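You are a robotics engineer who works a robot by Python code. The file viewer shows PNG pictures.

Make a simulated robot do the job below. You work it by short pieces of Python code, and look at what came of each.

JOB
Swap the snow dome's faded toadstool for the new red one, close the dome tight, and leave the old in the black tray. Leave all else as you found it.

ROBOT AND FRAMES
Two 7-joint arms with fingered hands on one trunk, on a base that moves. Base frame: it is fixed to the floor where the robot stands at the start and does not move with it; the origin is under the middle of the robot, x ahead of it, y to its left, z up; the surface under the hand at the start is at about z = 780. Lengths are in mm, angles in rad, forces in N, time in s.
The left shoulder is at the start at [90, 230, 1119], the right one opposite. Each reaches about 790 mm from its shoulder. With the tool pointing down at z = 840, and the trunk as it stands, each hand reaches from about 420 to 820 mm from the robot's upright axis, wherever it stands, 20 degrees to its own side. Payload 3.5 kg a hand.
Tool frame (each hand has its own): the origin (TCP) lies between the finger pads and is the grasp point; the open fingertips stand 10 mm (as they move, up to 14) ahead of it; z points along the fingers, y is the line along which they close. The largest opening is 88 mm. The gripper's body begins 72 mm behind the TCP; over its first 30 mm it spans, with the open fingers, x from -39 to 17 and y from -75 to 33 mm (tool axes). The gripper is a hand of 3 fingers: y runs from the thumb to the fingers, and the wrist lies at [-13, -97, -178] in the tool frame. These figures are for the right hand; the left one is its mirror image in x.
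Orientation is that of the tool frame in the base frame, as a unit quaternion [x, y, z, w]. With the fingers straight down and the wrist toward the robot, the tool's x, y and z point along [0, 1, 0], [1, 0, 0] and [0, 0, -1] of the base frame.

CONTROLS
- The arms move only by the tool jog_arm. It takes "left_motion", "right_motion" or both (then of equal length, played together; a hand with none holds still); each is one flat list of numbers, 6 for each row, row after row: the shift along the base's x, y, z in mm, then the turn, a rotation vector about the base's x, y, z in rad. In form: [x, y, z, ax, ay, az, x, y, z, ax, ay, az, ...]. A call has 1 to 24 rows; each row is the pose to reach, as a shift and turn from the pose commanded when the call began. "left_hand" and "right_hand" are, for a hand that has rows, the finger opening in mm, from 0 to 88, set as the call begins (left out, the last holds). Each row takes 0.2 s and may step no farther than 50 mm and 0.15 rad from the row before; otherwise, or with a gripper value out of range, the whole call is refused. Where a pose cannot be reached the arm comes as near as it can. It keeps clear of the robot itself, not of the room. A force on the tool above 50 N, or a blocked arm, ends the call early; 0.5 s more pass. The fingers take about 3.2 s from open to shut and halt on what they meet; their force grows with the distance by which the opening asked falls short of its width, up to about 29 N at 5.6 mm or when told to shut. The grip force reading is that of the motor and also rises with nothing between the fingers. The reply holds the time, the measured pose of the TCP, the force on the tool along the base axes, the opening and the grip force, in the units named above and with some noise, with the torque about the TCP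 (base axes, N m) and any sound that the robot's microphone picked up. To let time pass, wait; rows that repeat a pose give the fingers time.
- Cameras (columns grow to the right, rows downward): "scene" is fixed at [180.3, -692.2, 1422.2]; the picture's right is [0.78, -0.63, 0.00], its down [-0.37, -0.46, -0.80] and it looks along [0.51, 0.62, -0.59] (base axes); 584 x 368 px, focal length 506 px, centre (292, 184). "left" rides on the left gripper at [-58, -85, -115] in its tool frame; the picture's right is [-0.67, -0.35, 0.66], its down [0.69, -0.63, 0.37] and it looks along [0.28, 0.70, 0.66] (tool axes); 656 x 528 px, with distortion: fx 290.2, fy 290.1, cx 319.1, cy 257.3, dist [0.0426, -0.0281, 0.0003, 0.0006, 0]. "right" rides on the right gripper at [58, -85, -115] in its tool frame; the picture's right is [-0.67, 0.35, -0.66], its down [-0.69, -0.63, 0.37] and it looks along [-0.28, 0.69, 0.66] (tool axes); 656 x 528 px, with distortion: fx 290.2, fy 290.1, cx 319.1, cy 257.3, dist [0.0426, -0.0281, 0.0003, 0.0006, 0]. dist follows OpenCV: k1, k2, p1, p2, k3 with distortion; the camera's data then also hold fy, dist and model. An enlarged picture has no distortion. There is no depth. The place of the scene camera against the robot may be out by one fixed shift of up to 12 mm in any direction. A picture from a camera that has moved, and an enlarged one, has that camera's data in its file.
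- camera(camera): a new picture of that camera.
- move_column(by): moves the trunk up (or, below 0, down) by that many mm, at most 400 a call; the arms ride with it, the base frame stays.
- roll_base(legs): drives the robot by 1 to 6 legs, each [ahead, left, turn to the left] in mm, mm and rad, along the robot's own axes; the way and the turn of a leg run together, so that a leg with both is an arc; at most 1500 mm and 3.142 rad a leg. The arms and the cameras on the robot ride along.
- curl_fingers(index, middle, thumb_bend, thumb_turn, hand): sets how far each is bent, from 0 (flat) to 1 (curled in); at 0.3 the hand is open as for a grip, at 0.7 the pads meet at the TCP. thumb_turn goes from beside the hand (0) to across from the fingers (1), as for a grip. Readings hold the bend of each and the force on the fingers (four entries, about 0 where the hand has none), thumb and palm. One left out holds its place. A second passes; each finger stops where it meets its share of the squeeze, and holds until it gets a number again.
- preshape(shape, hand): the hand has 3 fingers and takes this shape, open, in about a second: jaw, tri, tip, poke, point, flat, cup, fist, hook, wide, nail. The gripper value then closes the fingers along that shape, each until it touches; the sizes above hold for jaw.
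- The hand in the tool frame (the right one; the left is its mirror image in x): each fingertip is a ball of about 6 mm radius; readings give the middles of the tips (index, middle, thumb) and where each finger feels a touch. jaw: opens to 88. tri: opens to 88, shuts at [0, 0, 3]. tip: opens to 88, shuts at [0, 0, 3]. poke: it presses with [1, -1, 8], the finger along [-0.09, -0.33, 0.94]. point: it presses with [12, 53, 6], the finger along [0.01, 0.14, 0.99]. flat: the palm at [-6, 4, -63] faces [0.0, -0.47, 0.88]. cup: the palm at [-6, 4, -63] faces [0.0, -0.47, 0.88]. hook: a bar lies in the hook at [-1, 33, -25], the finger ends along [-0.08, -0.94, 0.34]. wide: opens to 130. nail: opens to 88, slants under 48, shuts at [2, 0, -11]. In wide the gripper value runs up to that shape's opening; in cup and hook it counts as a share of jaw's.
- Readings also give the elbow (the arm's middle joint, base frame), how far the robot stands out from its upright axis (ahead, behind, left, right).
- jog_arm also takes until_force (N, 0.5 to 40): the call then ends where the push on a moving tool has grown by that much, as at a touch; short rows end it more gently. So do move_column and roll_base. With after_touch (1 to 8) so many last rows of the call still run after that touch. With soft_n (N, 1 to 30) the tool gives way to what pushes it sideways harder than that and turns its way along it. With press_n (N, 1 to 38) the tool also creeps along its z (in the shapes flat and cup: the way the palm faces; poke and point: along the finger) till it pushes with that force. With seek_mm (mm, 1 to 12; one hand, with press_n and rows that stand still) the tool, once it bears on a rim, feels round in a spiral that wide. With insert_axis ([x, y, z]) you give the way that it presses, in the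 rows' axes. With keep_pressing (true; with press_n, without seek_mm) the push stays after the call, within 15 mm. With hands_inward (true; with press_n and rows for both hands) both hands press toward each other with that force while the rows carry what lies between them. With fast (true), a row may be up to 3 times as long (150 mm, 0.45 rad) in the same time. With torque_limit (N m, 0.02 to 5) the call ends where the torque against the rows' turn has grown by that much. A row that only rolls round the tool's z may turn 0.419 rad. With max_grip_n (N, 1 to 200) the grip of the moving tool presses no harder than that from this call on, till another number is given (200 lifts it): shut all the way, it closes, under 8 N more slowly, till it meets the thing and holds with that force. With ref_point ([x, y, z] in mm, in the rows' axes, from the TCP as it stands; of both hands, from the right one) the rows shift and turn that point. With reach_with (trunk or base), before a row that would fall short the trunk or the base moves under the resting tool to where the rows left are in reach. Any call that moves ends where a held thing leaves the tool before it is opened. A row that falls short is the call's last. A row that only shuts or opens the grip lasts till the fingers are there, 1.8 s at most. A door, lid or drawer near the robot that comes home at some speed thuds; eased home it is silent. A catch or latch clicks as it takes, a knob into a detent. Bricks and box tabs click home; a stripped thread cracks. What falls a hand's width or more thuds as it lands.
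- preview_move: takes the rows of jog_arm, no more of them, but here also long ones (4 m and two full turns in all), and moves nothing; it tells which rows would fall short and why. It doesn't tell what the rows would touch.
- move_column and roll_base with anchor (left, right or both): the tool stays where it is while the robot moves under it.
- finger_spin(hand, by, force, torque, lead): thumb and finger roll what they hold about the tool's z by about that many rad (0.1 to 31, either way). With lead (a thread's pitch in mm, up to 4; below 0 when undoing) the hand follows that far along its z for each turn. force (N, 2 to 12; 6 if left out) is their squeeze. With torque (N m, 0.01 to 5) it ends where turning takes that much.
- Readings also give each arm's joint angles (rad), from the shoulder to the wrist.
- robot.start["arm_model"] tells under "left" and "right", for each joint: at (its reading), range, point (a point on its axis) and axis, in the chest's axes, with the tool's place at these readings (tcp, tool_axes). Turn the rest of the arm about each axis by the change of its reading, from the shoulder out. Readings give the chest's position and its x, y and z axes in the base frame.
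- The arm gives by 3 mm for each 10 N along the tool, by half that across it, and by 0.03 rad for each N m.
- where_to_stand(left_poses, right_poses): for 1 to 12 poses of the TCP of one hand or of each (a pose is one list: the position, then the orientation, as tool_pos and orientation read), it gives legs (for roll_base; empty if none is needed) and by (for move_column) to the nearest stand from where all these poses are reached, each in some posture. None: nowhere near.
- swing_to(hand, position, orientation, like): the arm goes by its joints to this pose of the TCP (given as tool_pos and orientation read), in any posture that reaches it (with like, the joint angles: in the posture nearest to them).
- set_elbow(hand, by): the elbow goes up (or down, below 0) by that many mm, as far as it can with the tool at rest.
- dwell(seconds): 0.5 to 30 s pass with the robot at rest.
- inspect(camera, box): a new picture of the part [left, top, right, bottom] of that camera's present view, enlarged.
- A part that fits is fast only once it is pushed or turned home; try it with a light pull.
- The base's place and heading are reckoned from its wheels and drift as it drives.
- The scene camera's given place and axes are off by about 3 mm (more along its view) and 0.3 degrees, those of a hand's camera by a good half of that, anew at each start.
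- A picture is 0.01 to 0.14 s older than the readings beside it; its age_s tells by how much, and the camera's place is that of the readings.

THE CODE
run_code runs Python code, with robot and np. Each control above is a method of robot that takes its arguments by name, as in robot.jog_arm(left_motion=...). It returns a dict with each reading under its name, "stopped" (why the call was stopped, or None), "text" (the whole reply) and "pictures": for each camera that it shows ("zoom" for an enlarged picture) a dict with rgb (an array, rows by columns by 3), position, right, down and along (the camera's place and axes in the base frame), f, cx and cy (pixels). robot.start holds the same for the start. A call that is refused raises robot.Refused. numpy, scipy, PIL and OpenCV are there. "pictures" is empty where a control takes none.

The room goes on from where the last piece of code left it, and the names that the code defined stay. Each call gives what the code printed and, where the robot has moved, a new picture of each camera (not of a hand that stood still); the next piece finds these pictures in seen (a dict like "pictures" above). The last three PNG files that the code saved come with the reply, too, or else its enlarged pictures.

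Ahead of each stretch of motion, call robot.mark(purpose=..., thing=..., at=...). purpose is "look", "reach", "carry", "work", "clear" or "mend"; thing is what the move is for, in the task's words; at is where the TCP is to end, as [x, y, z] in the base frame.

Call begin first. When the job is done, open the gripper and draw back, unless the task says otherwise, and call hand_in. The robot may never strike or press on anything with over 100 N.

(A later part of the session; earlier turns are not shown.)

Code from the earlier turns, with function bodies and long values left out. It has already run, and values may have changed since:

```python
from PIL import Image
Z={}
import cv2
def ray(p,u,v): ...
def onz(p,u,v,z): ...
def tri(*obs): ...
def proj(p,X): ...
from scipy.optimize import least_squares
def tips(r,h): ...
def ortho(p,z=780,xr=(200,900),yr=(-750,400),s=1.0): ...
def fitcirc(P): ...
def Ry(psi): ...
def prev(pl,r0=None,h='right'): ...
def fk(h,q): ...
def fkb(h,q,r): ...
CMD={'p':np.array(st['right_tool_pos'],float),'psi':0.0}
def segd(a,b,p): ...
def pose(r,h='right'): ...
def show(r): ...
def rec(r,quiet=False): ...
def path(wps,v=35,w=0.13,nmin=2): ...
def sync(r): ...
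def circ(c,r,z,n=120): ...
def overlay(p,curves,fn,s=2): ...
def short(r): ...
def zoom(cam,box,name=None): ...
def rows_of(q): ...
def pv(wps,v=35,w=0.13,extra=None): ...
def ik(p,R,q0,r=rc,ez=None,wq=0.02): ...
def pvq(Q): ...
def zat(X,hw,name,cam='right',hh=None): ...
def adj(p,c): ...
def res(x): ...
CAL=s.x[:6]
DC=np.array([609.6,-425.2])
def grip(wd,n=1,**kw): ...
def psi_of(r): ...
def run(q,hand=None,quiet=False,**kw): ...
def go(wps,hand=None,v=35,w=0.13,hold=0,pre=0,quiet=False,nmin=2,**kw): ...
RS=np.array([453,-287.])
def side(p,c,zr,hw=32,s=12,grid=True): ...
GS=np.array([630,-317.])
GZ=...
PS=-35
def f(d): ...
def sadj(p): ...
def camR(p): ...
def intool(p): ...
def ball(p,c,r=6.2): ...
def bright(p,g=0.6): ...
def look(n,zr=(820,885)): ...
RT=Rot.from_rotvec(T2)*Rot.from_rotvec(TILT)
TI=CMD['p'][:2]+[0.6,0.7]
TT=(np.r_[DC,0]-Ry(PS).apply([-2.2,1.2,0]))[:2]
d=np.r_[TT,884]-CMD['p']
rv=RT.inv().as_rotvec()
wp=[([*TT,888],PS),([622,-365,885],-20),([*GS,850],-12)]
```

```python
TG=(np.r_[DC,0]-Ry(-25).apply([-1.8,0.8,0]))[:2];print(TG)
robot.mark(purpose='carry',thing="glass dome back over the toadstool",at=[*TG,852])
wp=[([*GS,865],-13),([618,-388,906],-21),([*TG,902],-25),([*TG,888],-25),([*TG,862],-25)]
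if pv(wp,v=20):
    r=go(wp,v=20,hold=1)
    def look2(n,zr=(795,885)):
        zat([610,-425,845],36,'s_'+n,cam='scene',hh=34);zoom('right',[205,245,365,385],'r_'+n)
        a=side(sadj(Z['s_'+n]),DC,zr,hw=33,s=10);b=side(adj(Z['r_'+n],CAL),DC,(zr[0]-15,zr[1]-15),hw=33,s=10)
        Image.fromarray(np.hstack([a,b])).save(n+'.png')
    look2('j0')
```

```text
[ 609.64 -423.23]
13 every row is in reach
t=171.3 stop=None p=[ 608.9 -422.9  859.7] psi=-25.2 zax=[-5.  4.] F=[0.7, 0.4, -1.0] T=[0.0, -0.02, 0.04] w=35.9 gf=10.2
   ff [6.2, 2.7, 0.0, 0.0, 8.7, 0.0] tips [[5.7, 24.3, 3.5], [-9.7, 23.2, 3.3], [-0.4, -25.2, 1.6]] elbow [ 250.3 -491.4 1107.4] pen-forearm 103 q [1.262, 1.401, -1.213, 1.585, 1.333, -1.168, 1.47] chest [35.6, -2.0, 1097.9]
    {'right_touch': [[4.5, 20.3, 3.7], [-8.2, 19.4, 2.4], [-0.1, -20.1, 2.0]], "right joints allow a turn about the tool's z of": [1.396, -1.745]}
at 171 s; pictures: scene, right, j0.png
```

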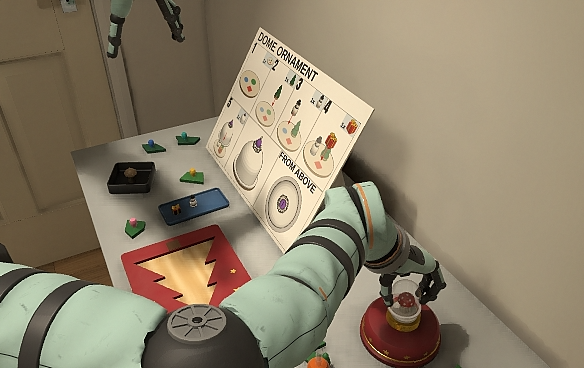

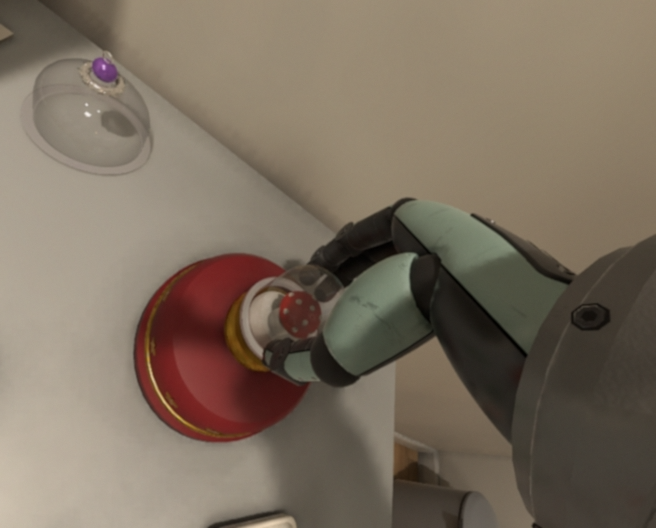

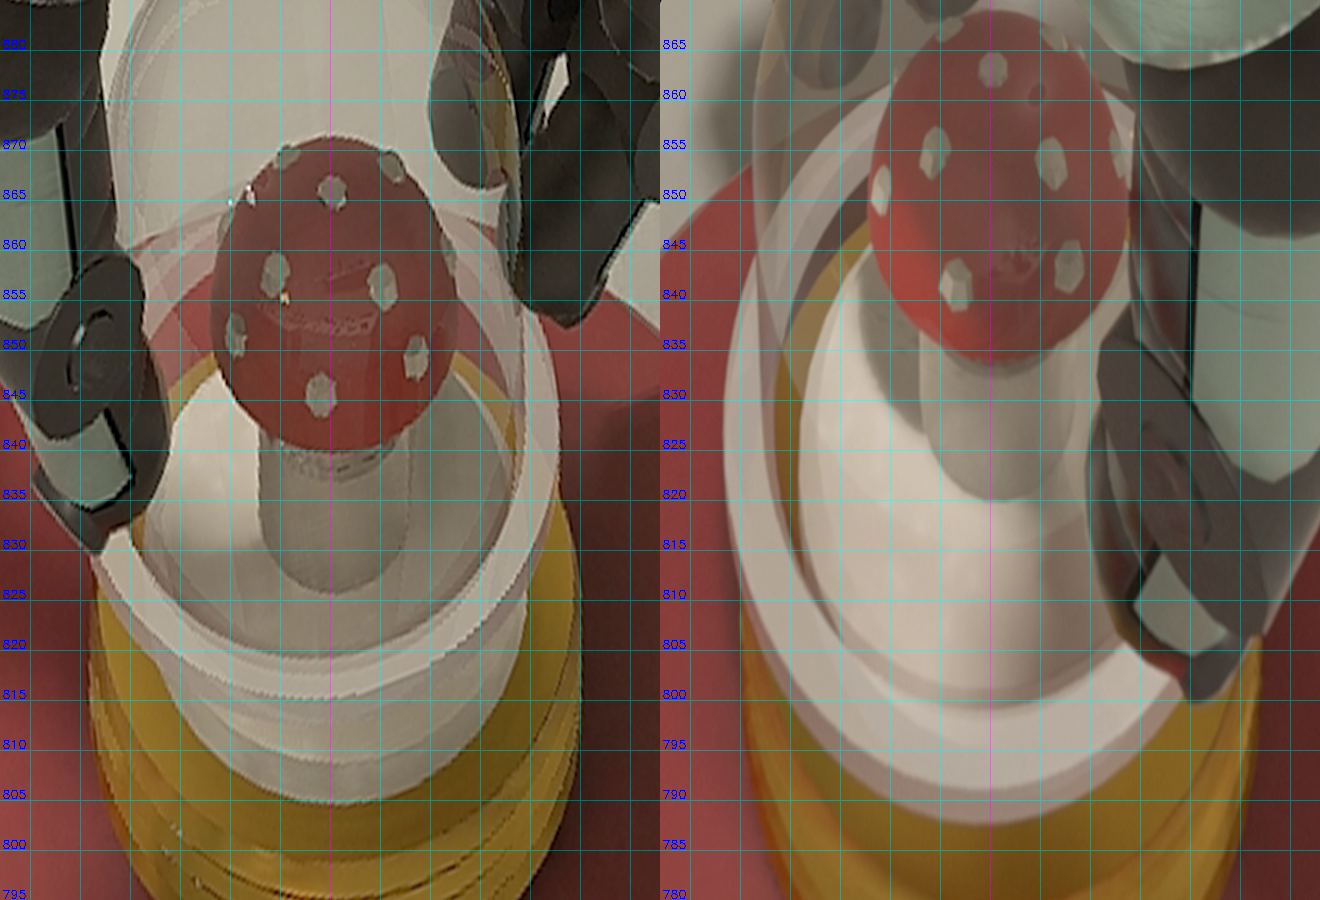

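```python
TG=TG+[-0.5,-2.3]
r=go([([*TG,859],-25)],hold=1)
look2('j1')
```

```text
t=172.2 stop=None p=[ 608.5 -425.4  858.9] psi=-24.9 zax=[-3.  5.] F=[-0.6, 0.1, -0.4] T=[-0.02, -0.01, 0.01] w=35.9 gf=9.8
   ff [6.2, 2.7, 0.0, 0.1, 8.6, 0.0] tips [[5.7, 24.3, 3.5], [-9.7, 23.2, 3.3], [-0.4, -25.2, 1.6]] elbow [ 250.5 -492.  1108.5] pen-forearm 102 q [1.255, 1.401, -1.213, 1.578, 1.33, -1.155, 1.463] chest [35.6, -2.0, 1097.8]
    {'right_touch': [[5.4, 21.1, 2.7], [-7.9, 19.1, 2.8], [-0.3, -19.7, 2.0]], "right joints allow a turn about the tool's z of": [1.92, -1.745]}
at 172 s; pictures: scene, j1.png
```

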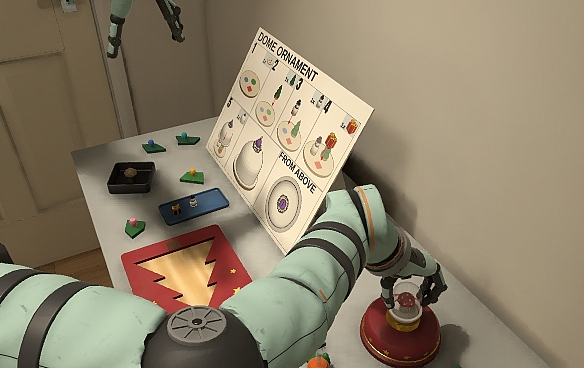

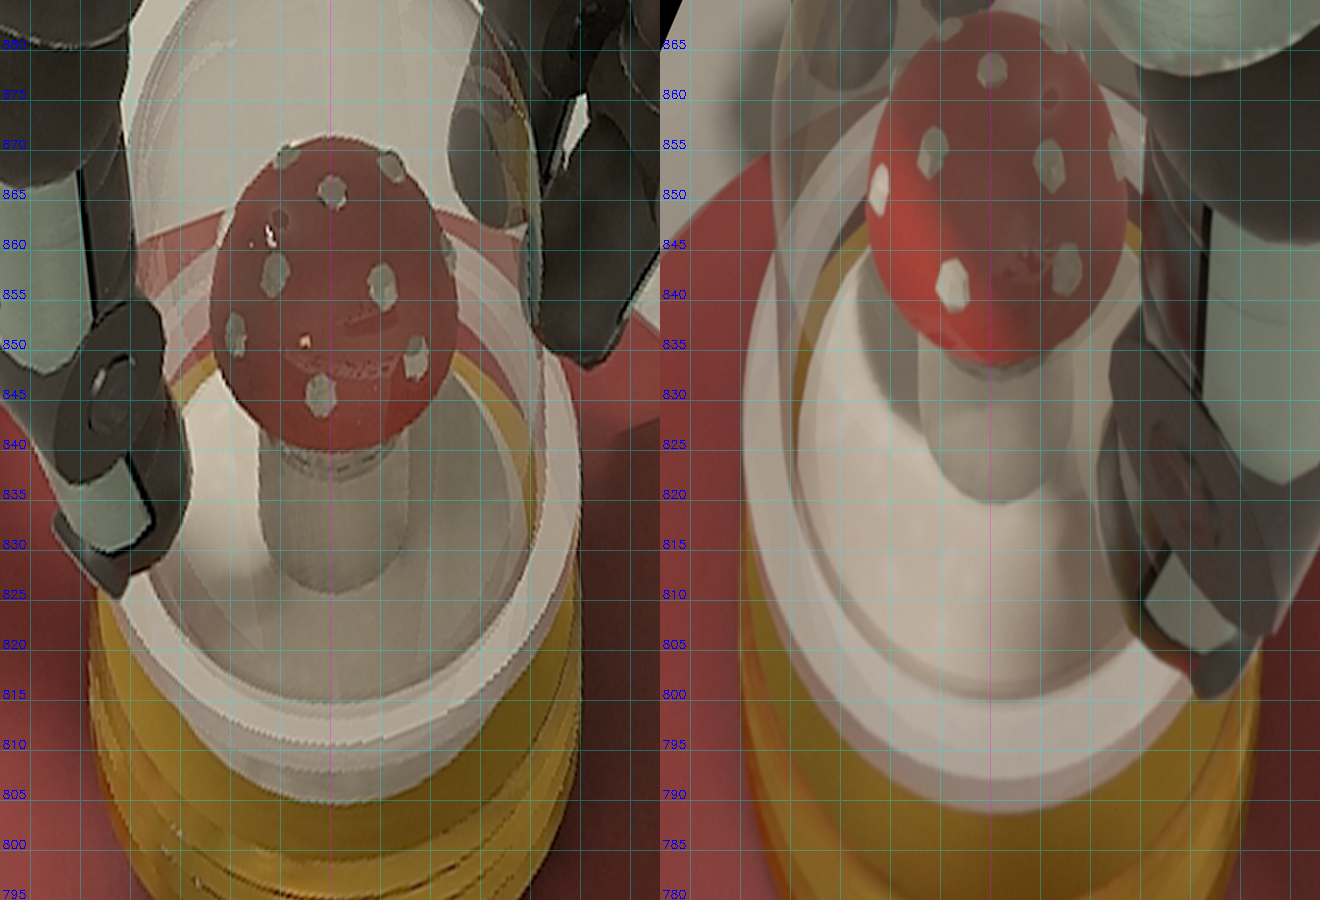

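```python
r=go([([*TG,847],-25)],v=1.3,until_force=4)
print(CMD)
look2('j2')
p=zat([610,-425,845],30,'s_glass3',cam='scene',hh=30)
Image.fromarray(np.hstack([Z['s_glass2']['rgb'][:,130:440],p['rgb'][:,130:440]])).resize((1240,736),Image.BICUBIC).save('cmp.png')
```

```text
t=174.7 stop=stopped in row 10 (right hand): the force on the tool changed by as much as was asked; the commanded pose now lies on the row's line, as far along as the tool got p=[ 608.2 -424.1  847.9] psi=-25.2 zax=[-7.  3.] F=[-0.3, 0.3, 1.8] T=[0.01, -0.03, 0.01] w=35.4 gf=9.7
   ff [6.7, 3.2, 0.1, 0.0, 9.5, 0.0] tips [[5.4, 24.3, 3.1], [-9.6, 23.5, 3.2], [-0.5, -23.7, 2.9]] elbow [ 251.9 -489.9 1101.5] pen-forearm 94 q [1.239, 1.391, -1.215, 1.571, 1.309, -1.141, 1.468] chest [35.3, -1.8, 1097.8]
    {'right_touch': [[4.7, 21.4, 2.9], [-8.0, 19.8, 3.6], [0.2, -19.1, 2.1]], "right joints allow a turn about the tool's z of": [1.745, -1.745], 'stopped in row 10 (right hand)': "the force on the tool changed by as much as was asked; the commanded pose now lies on the row's line, as far along as the tool got"}
{'p': array([ 609.14, -425.53,  847.89]), 'psi': -25.0}
at 175 s; pictures: scene, right, j2.png, cmp.png
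```

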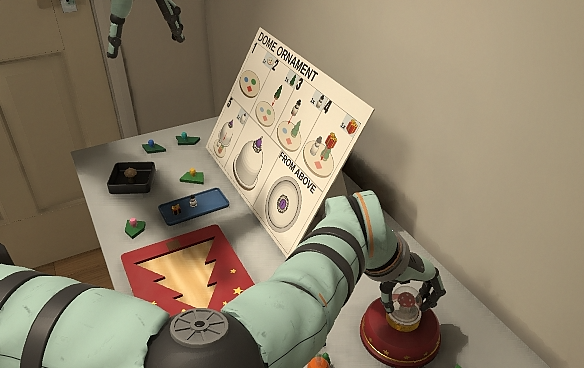

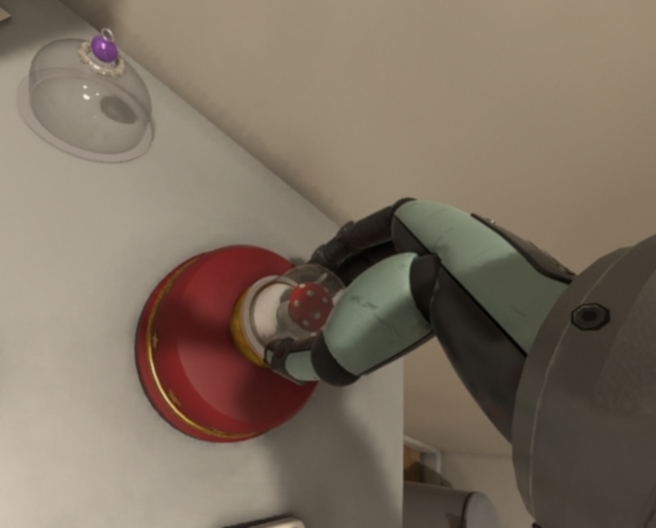

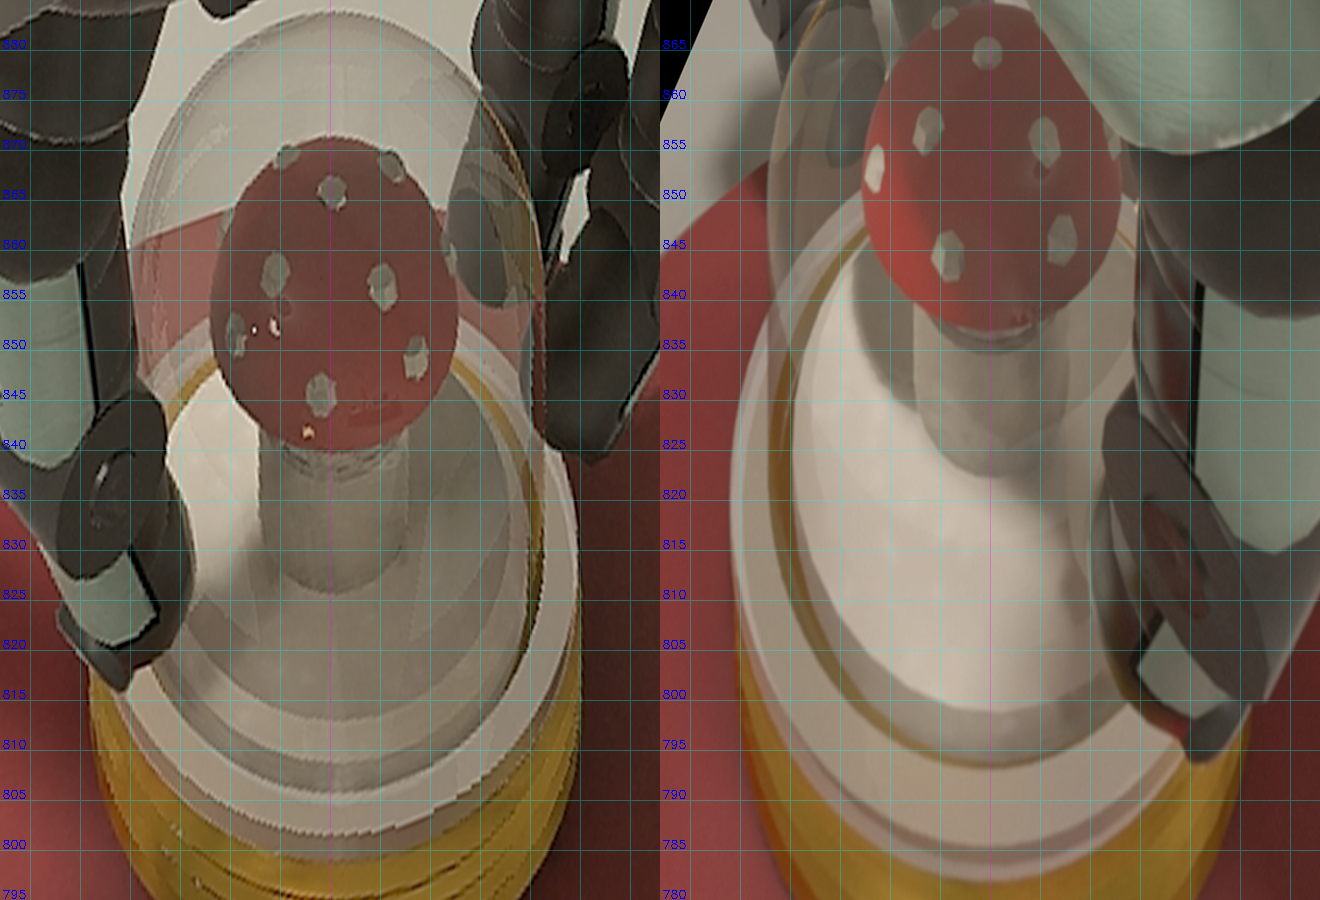

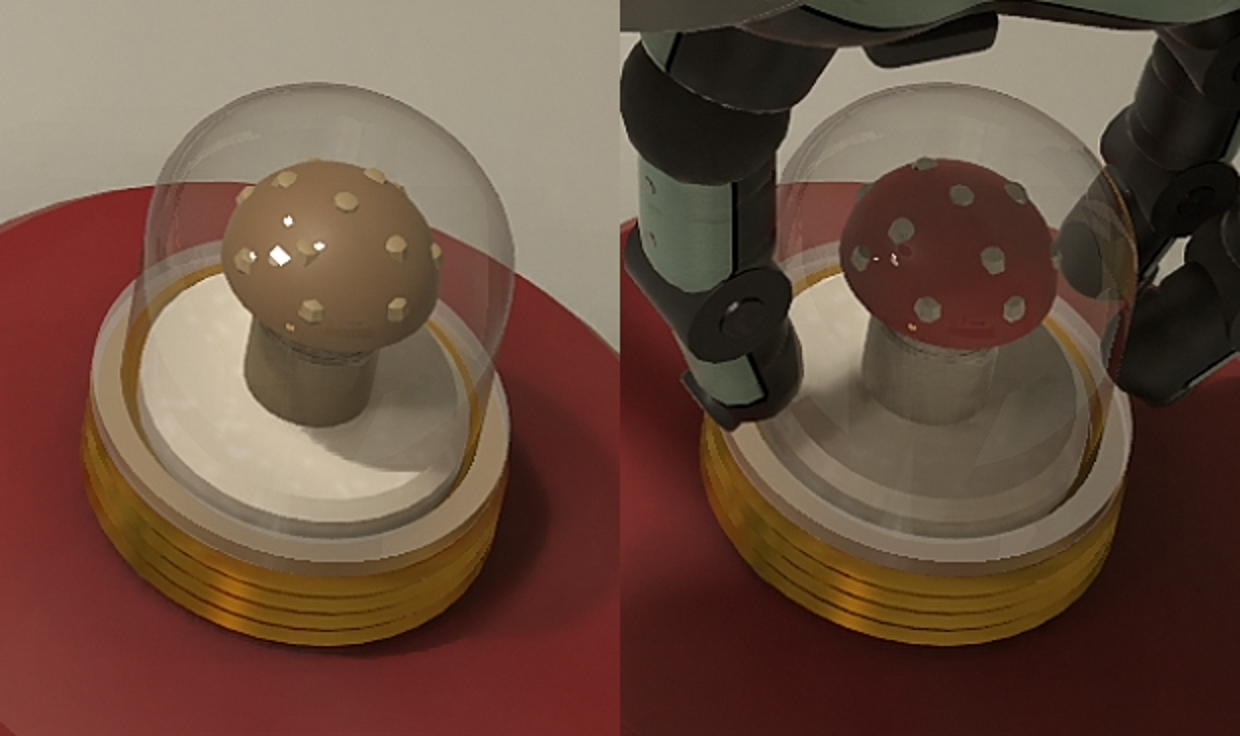

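```python
robot.mark(purpose='clear',thing="glass dome",at=[*TG,895])
r=go([([*TG,893],-25)],hand=68,pre=5,v=16)
robot.mark(purpose='reach',thing="dome's screw ring",at=[*RS,792])
wp=[([575,-392,903],-22),([470,-302,865],-8),([*RS,808],-5)]
if pv(wp,v=30,extra=[([*RS,790],-5)]):
    r=go(wp,v=30,hand=72)
    p=zat([610,-425,845],30,'s_glass4',cam='scene',hh=30)
    zat([*RS,785],100,'r_ring3')
    r=go([([*RS,792],-5)],v=3,until_force=5)
    zat([*RS,785],100,'r_ring4')
```

```text
t=177.8 stop=None p=[ 610.  -425.1  893.1] psi=-25.0 zax=[-5.  4.] F=[-0.5, 0.0, 0.0] T=[0.02, 0.0, 0.04] w=68.5 gf=0.0
   ff [0.1, 0.0, 0.1, 0.0, 0.0, 0.1] tips [[5.8, 39.8, 3.3], [-9.8, 40.7, 4.3], [-0.3, -41.4, 2.5]] elbow [ 247.7 -495.  1120.3] pen-forearm 127 q [1.304, 1.436, -1.182, 1.599, 1.412, -1.232, 1.442] chest [35.5, -1.9, 1097.8]
    {"right joints allow a turn about the tool's z of": [1.396, -1.745]}
11 every row is in reach
t=180.3 stop=None p=[ 451.4 -286.   808.1] psi=-5.3 zax=[-4.  2.] F=[-0.4, -0.5, 0.8] T=[-0.05, 0.0, 0.01] w=72.5 gf=0.1
   ff [0.0, 0.1, 0.1, 0.0, 0.1, 0.1] tips [[5.8, 42.9, 4.1], [-10.2, 41.5, 4.1], [0.0, -43.2, 2.5]] elbow [ 212.8 -511.  1098.1] pen-forearm 147 q [1.066, 1.515, -1.269, 2.318, 0.93, -1.25, 1.866] chest [35.4, -1.8, 1097.8]
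    {"right joints allow a turn about the tool's z of": [0.873, -0.524]}
t=181.9 stop=None p=[ 451.3 -287.6  792.6] psi=-5.3 zax=[-3.  0.] F=[0.3, 0.5, 0.1] T=[0.01, 0.04, -0.02] w=72.5 gf=0.0
   ff [0.0, 0.1, 0.0, 0.0, 0.1, 0.0] tips [[5.8, 42.9, 4.1], [-10.2, 41.5, 4.1], [0.0, -43.2, 2.5]] elbow [ 214.1 -514.5 1090.3] pen-forearm 141 q [1.031, 1.485, -1.278, 2.29, 0.874, -1.234, 1.874] chest [33.3, -2.2, 1098.7]
    {"right joints allow a turn about the tool's z of": [0.873, -0.698]}
at 182 s; pictures: scene, right, 403_zoom.png, 405_zoom.png, 408_zoom.png
```

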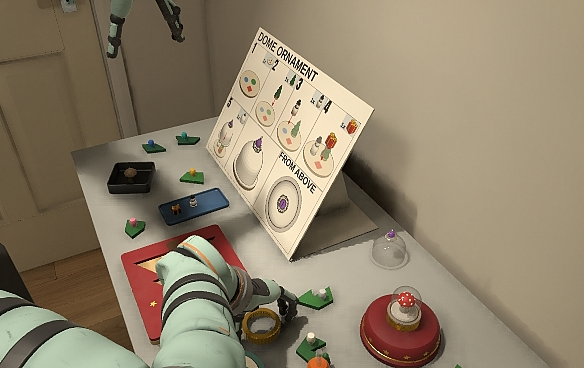

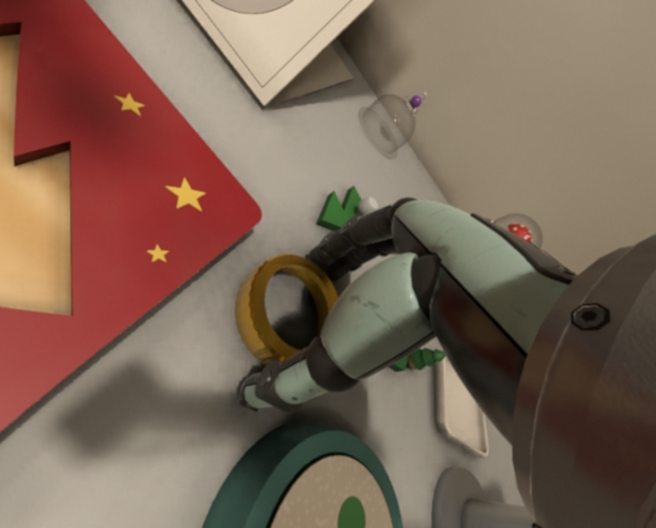

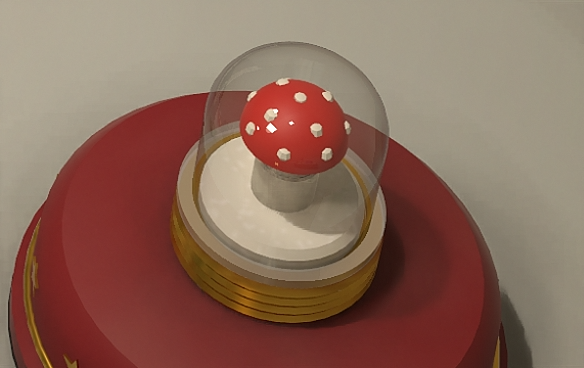

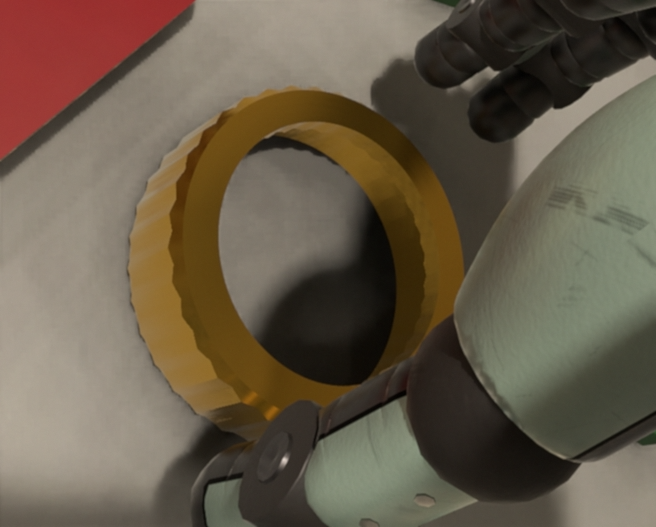

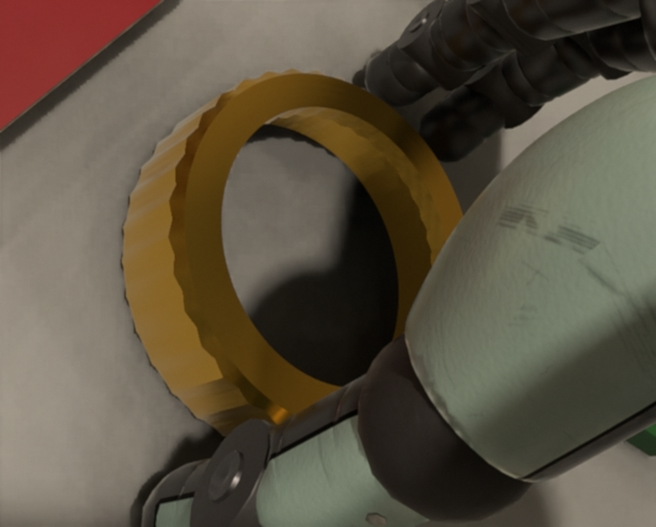

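```python
r=grip(35,n=2,max_grip_n=22)
zat([*RS,785],100,'r_ring5')
if r['right_finger forces'][4]>8:
    TC=np.array([609.4,-424.8])
    robot.mark(purpose='carry',thing="dome's screw ring onto the neck",at=[*TC,838])
    wp=[([*RS,830],-5),([490,-320,885],-10),([585,-403,908],-22),([*TC,897],-25),([*TC,878],-25)]
    if pv(wp,v=28):
        r=go(wp,v=28,hold=1)
        zat([610,-425,852],40,'s_k0',cam='scene',hh=40);zoom('right',[185,235,365,390],'r_k0')
        Image.fromarray(bright(Z['s_k0'],0.75)['rgb']).resize((1168,736),Image.BICUBIC).save('a.png')
        Image.fromarray(bright(Z['r_k0'],0.75)['rgb']).resize((1312,1054),Image.BICUBIC).save('b.png')
        a=side(sadj(Z['s_k0']),DC,(795,915),hw=38,s=8);b=side(adj(Z['r_k0'],CAL),DC,(785,905),hw=38,s=8)
        Image.fromarray(np.hstack([a,b])).save('c.png')
```

```text
t=183.2 stop=None p=[ 451.5 -287.6  792.5] psi=-5.3 zax=[-3.  0.] F=[-0.8, -0.3, 0.5] T=[0.01, 0.01, -0.02] w=46.2 gf=22.3
   ff [15.2, 6.9, 0.0, 0.1, 22.0, 0.0] tips [[5.4, 31.5, 2.4], [-9.9, 29.2, 2.6], [0.3, -30.9, 2.8]] elbow [ 214.1 -514.5 1090.3] pen-forearm 140 q [1.031, 1.485, -1.278, 2.29, 0.874, -1.234, 1.874] chest [33.5, -2.2, 1098.7]
    {'left_mean force': [-0.03, -0.15, 0.09], 'right_mean force': [-0.02, -0.08, 0.07], 'right_touch': [[3.5, 29.0, 3.3], [-9.2, 27.2, 2.3], [0.3, -28.2, 2.1]], "right joints allow a turn about the tool's z of": [0.873, -0.698]}
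11 every row is in reach
t=185.8 stop=None p=[ 608.8 -424.   879.8] psi=-25.1 zax=[-0.  4.] F=[0.0, -0.5, -1.1] T=[-0.02, -0.01, -0.01] w=44.8 gf=21.5
   ff [15.0, 7.5, 0.0, 0.0, 22.1, 0.1] tips [[4.9, 30.9, 3.4], [-9.9, 29.2, 2.6], [-0.9, -31.1, 2.1]] elbow [ 247.4 -492.9 1115.7] pen-forearm 117 q [1.288, 1.426, -1.197, 1.597, 1.377, -1.199, 1.454] chest [35.4, -2.1, 1097.3]
    {'right_touch': [[3.6, 28.7, 4.0], [-9.1, 26.6, 3.6], [-1.0, -27.5, 1.9]], "right joints allow a turn about the tool's z of": [1.396, -1.745]}
at 186 s; pictures: scene, right, a.png, b.png, c.png
```

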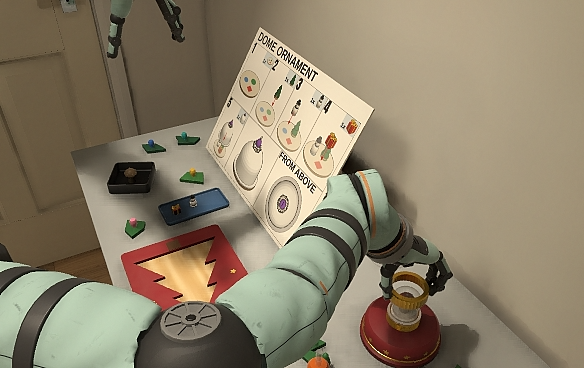

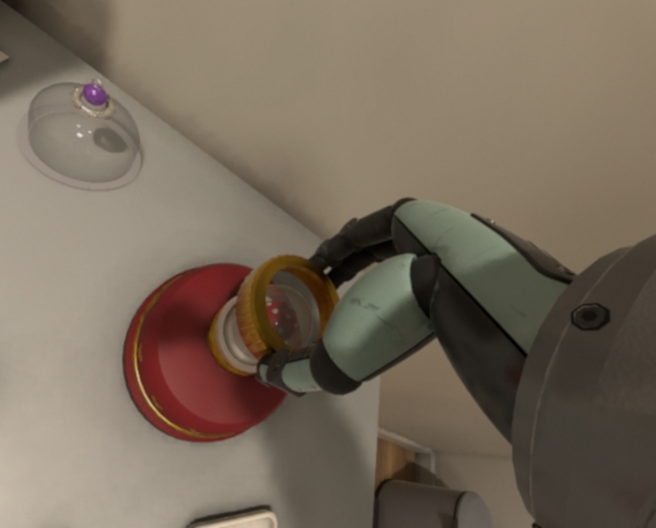

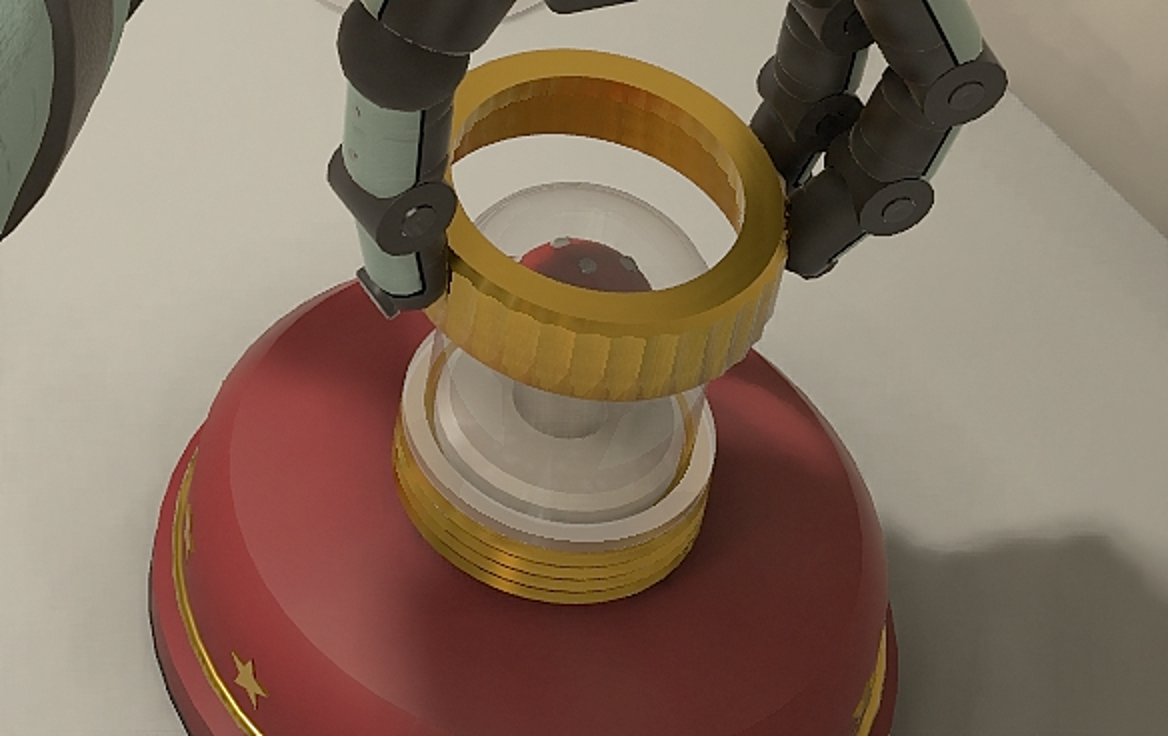

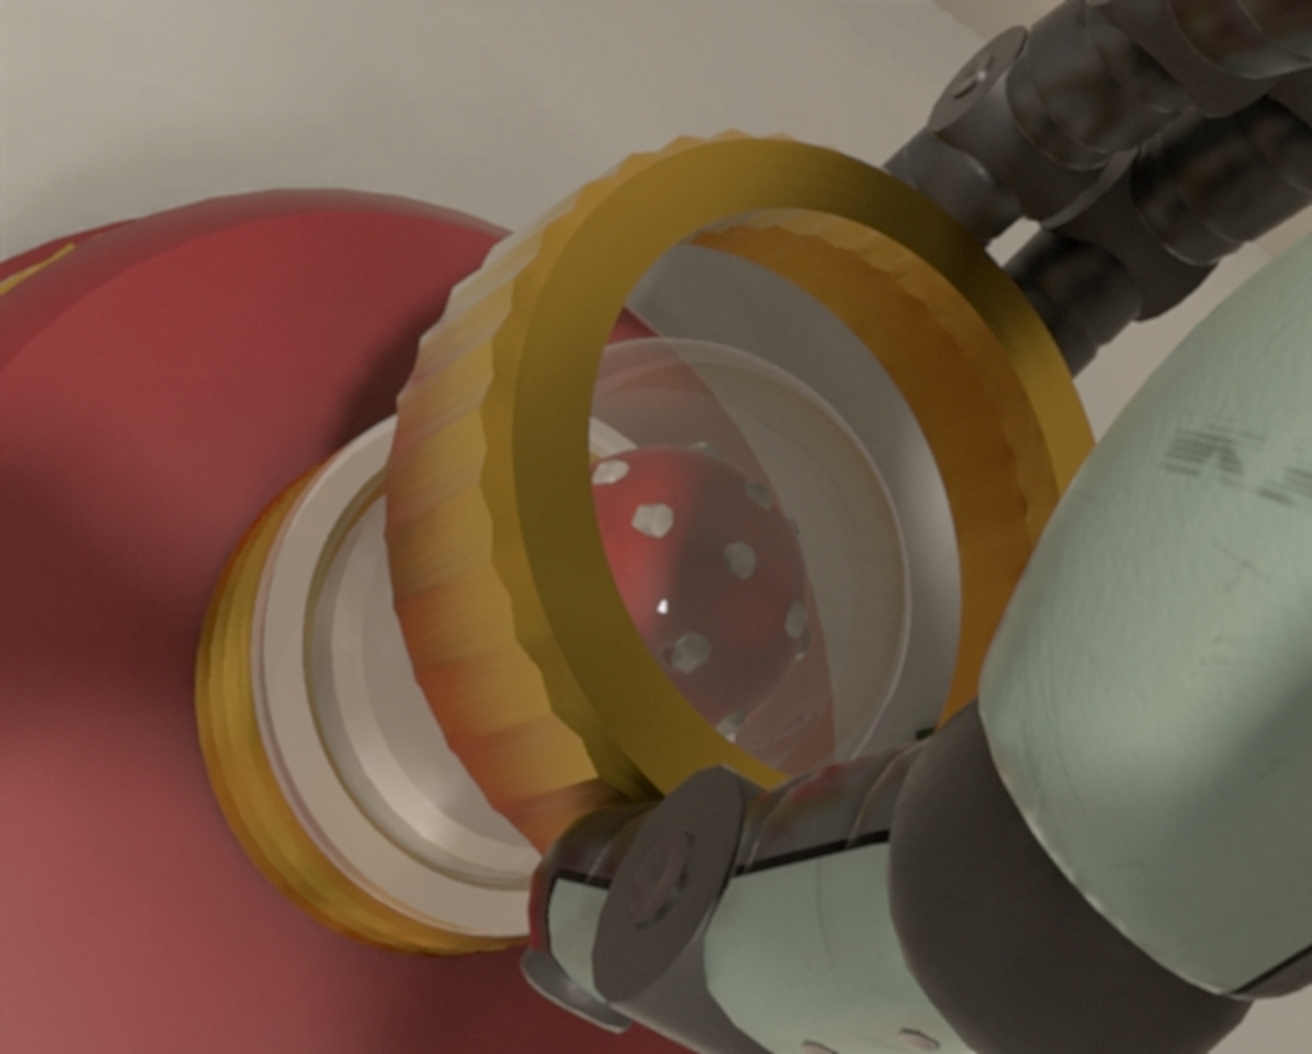

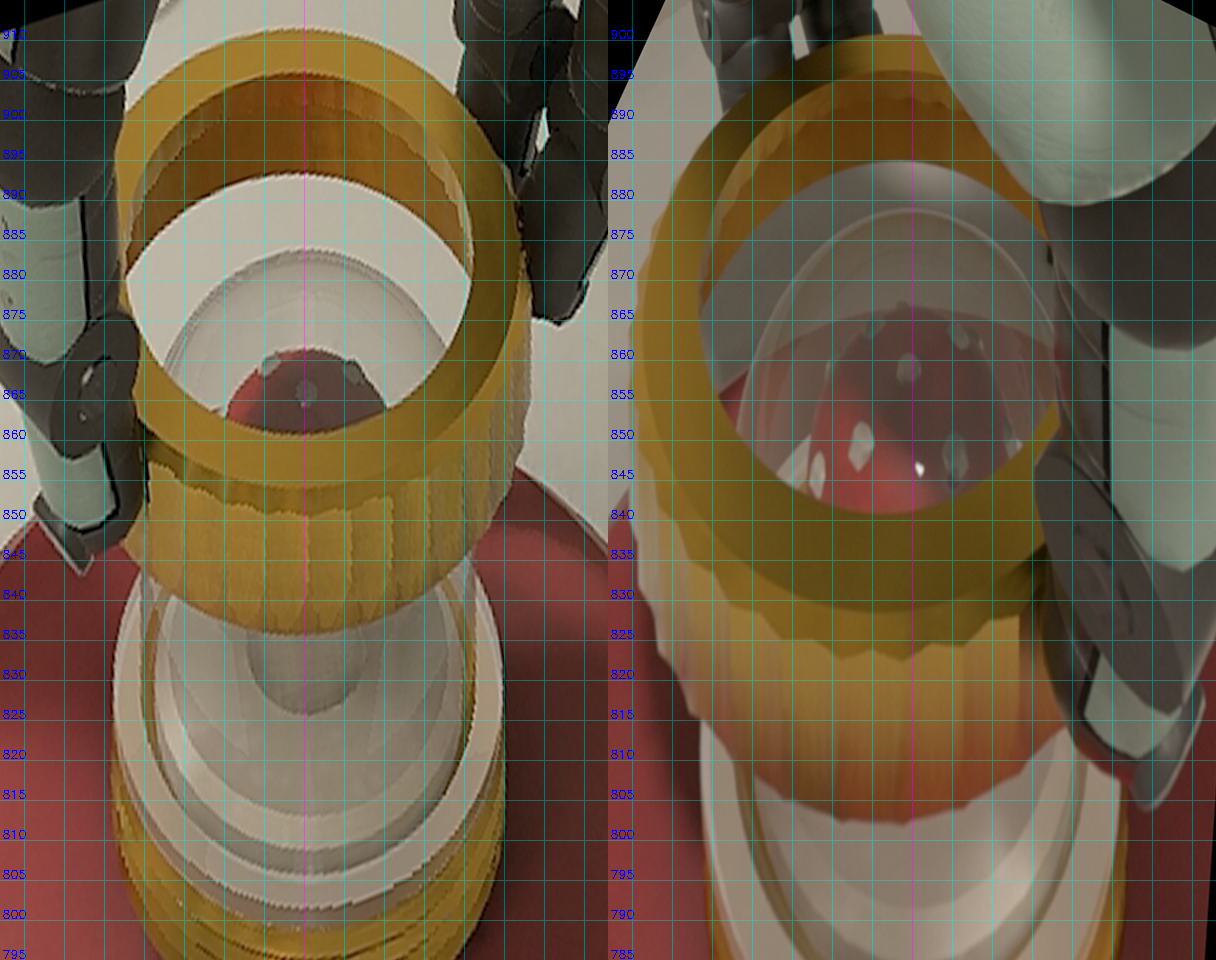

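```python
inner=np.array([(588,440),(596,380),(620,310),(660,255),(710,222),(780,207),(850,222),(920,262),(980,325),(1030,410),(1058,490),(596,530),(620,600),(660,670),(710,725),(780,772)])/2
def refine(p,pts,w=4):
    g=cv2.GaussianBlur(p['rgb'].astype('f4'),(0,0),1.0);el=cv2.fitEllipse(pts.astype('f4'));c=np.array(el[0]);out=[]
    from scipy.ndimage import map_coordinates as mc
    for q in pts:
        n=(q-c)/np.linalg.norm(q-c);s=np.arange(-w,w,0.1);P=q+s[:,None]*n
        v=np.array([mc(g[...,k],[P[:,1],P[:,0]],order=3) for k in range(3)]);d=np.linalg.norm(np.gradient(v,axis=1),axis=0);out.append(P[d.argmax()])
    return np.array(out)
def fit3(p,pts,rad,z0):
    def f(x):
        n=np.array([x[3],x[4],1.]);e=[]
        for u,v in pts:
            o,d=ray(p,u,v);X=o+d*((x[:3]-o)@n)/(d@n);e.append(np.linalg.norm(X-x[:3])-rad)
        return e
    s=least_squares(f,[0,0,z0,0,0]);return s.x,np.abs(s.fun).max()
x,e=fit3(intool(Z['r_k0']),refine(Z['r_k0'],inner),22.2,-5);print(x[:3],np.degrees(x[3:]),e)
in4=np.array([(222,210),(228,170),(245,138),(275,114),(310,106),(345,112),(380,133),(405,165),(422,200),(430,245),(226,260),(240,305),(265,345),(300,374),(335,386)],float)
x,e=fit3(intool(Z['r_ring4']),refine(Z['r_ring4'],in4),22.2,-5);print('on table',x[:3],np.degrees(x[3:]),e)
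```

```text
[ 3.79 -2.51 -4.31] [-1.3  -1.01] 0.3659558379381167
on table [2.62 2.09 3.01] [5.23 3.53] 0.9747604135301664
at 186 s; pictures: none, as the robot has not moved
```

```python
TC=TC+[-1.8,-2.6]
r=go([([*TC,874],-25),([*TC,866],-25)],v=3,hold=1,until_force=5)
def look3(n,z0=790):
    zat([610,-425,845],40,'s_'+n,cam='scene',hh=40);zoom('right',[185,235,365,390],'r_'+n)
    a=side(sadj(Z['s_'+n]),DC,(z0-10,z0+110),hw=38,s=8);b=side(adj(Z['r_'+n],CAL),DC,(z0-25,z0+95),hw=38,s=8)
    Image.fromarray(np.hstack([a,b])).save(n+'.png')
look3('k1')
```

```text
t=187.2 stop=None p=[ 607.6 -427.9  867. ] psi=-25.1 zax=[1. 3.] F=[0.2, -0.4, -0.6] T=[-0.02, -0.01, -0.01] w=44.3 gf=22.1
   ff [14.1, 7.1, 0.0, 0.0, 21.4, 0.0] tips [[6.3, 30.8, 3.3], [-9.3, 29.7, 3.0], [-0.9, -31.1, 2.1]] elbow [ 244.9 -497.5 1111.2] pen-forearm 107 q [1.262, 1.424, -1.201, 1.599, 1.346, -1.171, 1.463] chest [35.4, -2.0, 1097.3]
    {'right_touch': [[4.6, 29.3, 3.0], [-8.0, 26.8, 3.3], [-1.0, -28.9, 2.1]], "right joints allow a turn about the tool's z of": [1.396, -1.745]}
at 187 s; pictures: scene, right, k1.png
```

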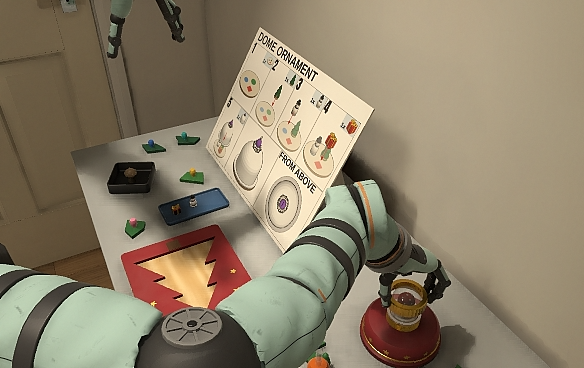

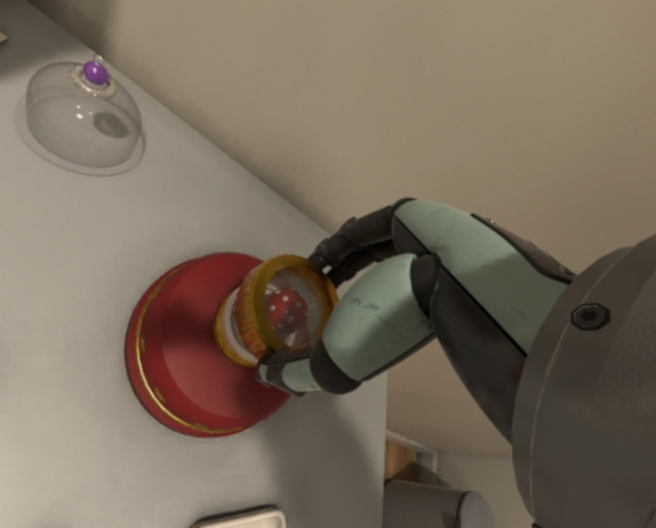

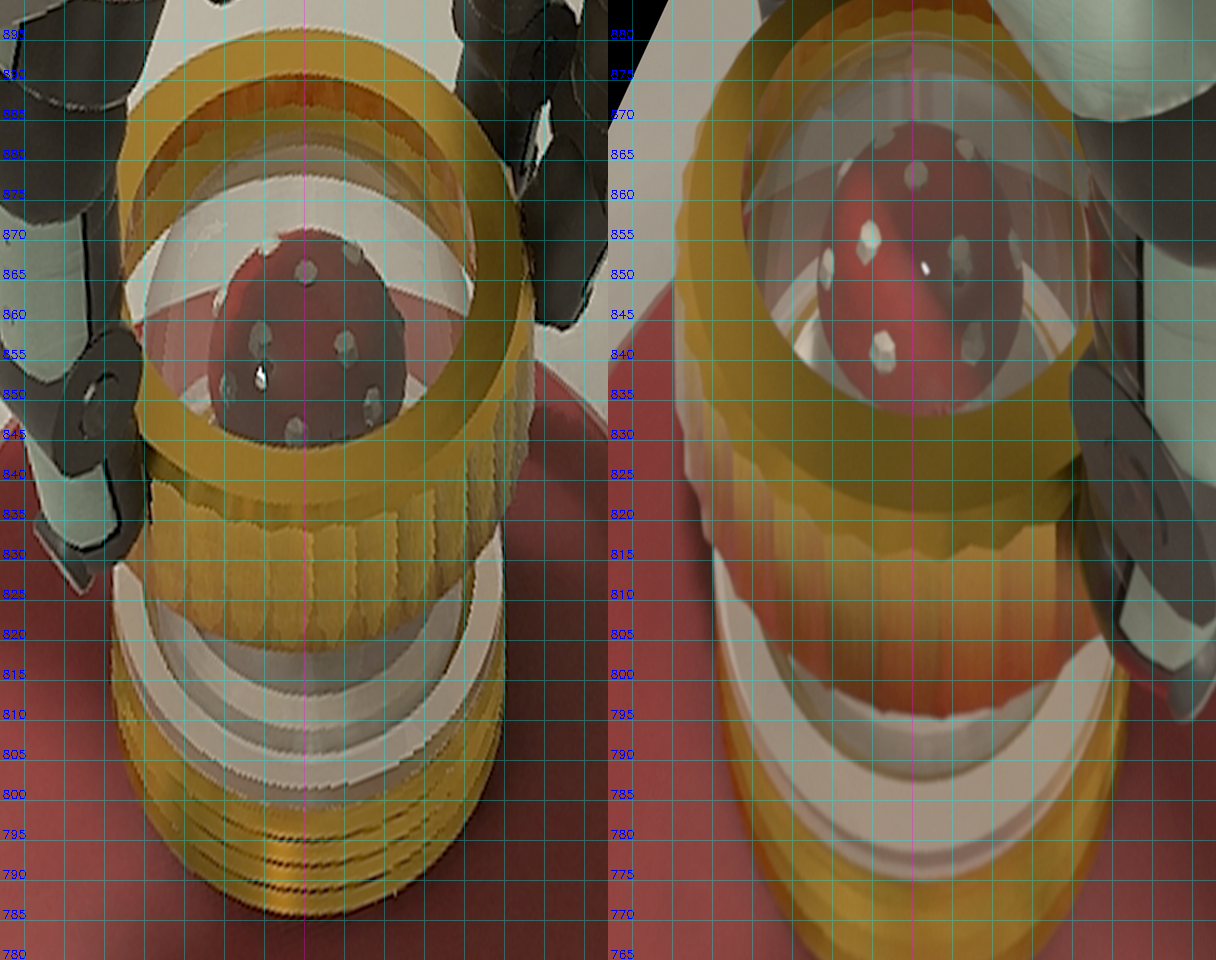

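```python
TC=TC+[1.0,-0.4]
r=go([([*TC,863],-25),([*TC,833],-25)],v=2.2,until_force=5)
print(CMD)
look3('k2',780)
zat([610,-425,825],50,'s_k2b',cam='scene',hh=42)
Image.fromarray(np.hstack([bright(Z[k],0.7)['rgb'][20:290,160:440] for k in ('s_g13','s_g14','s_k2b')])).resize((1680,540),Image.BICUBIC).save('cmp.png')
```

```text
t=191.0 stop=stopped in row 16 (right hand): the force on the tool changed by as much as was asked; the commanded pose now lies on the row's line, as far along as the tool got p=[ 607.4 -428.8  838.4] psi=-25.1 zax=[1. 6.] F=[-0.6, 1.0, 0.7] T=[-0.06, -0.08, -0.01] w=44.6 gf=21.6
   ff [15.0, 6.7, 0.0, 0.0, 22.1, 0.0] tips [[4.3, 32.4, 2.9], [-8.7, 30.4, 3.7], [-0.1, -30.7, 1.7]] elbow [ 253.1 -494.1 1093.9] pen-forearm 84 q [1.211, 1.386, -1.208, 1.567, 1.276, -1.115, 1.475] chest [33.7, -1.4, 1097.5]
    {'right_touch': [[3.7, 29.6, 2.3], [-7.2, 26.9, 3.5], [0.9, -27.9, 1.8]], "right joints allow a turn about the tool's z of": [1.745, -1.745], 'stopped in row 16 (right hand)': "the force on the tool changed by as much as was asked; the commanded pose now lies on the row's line, as far along as the tool got"}
{'p': array([ 608.6 , -427.8 ,  838.41]), 'psi': -25.0}
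at 191 s; pictures: scene, right, k2.png, cmp.png
```

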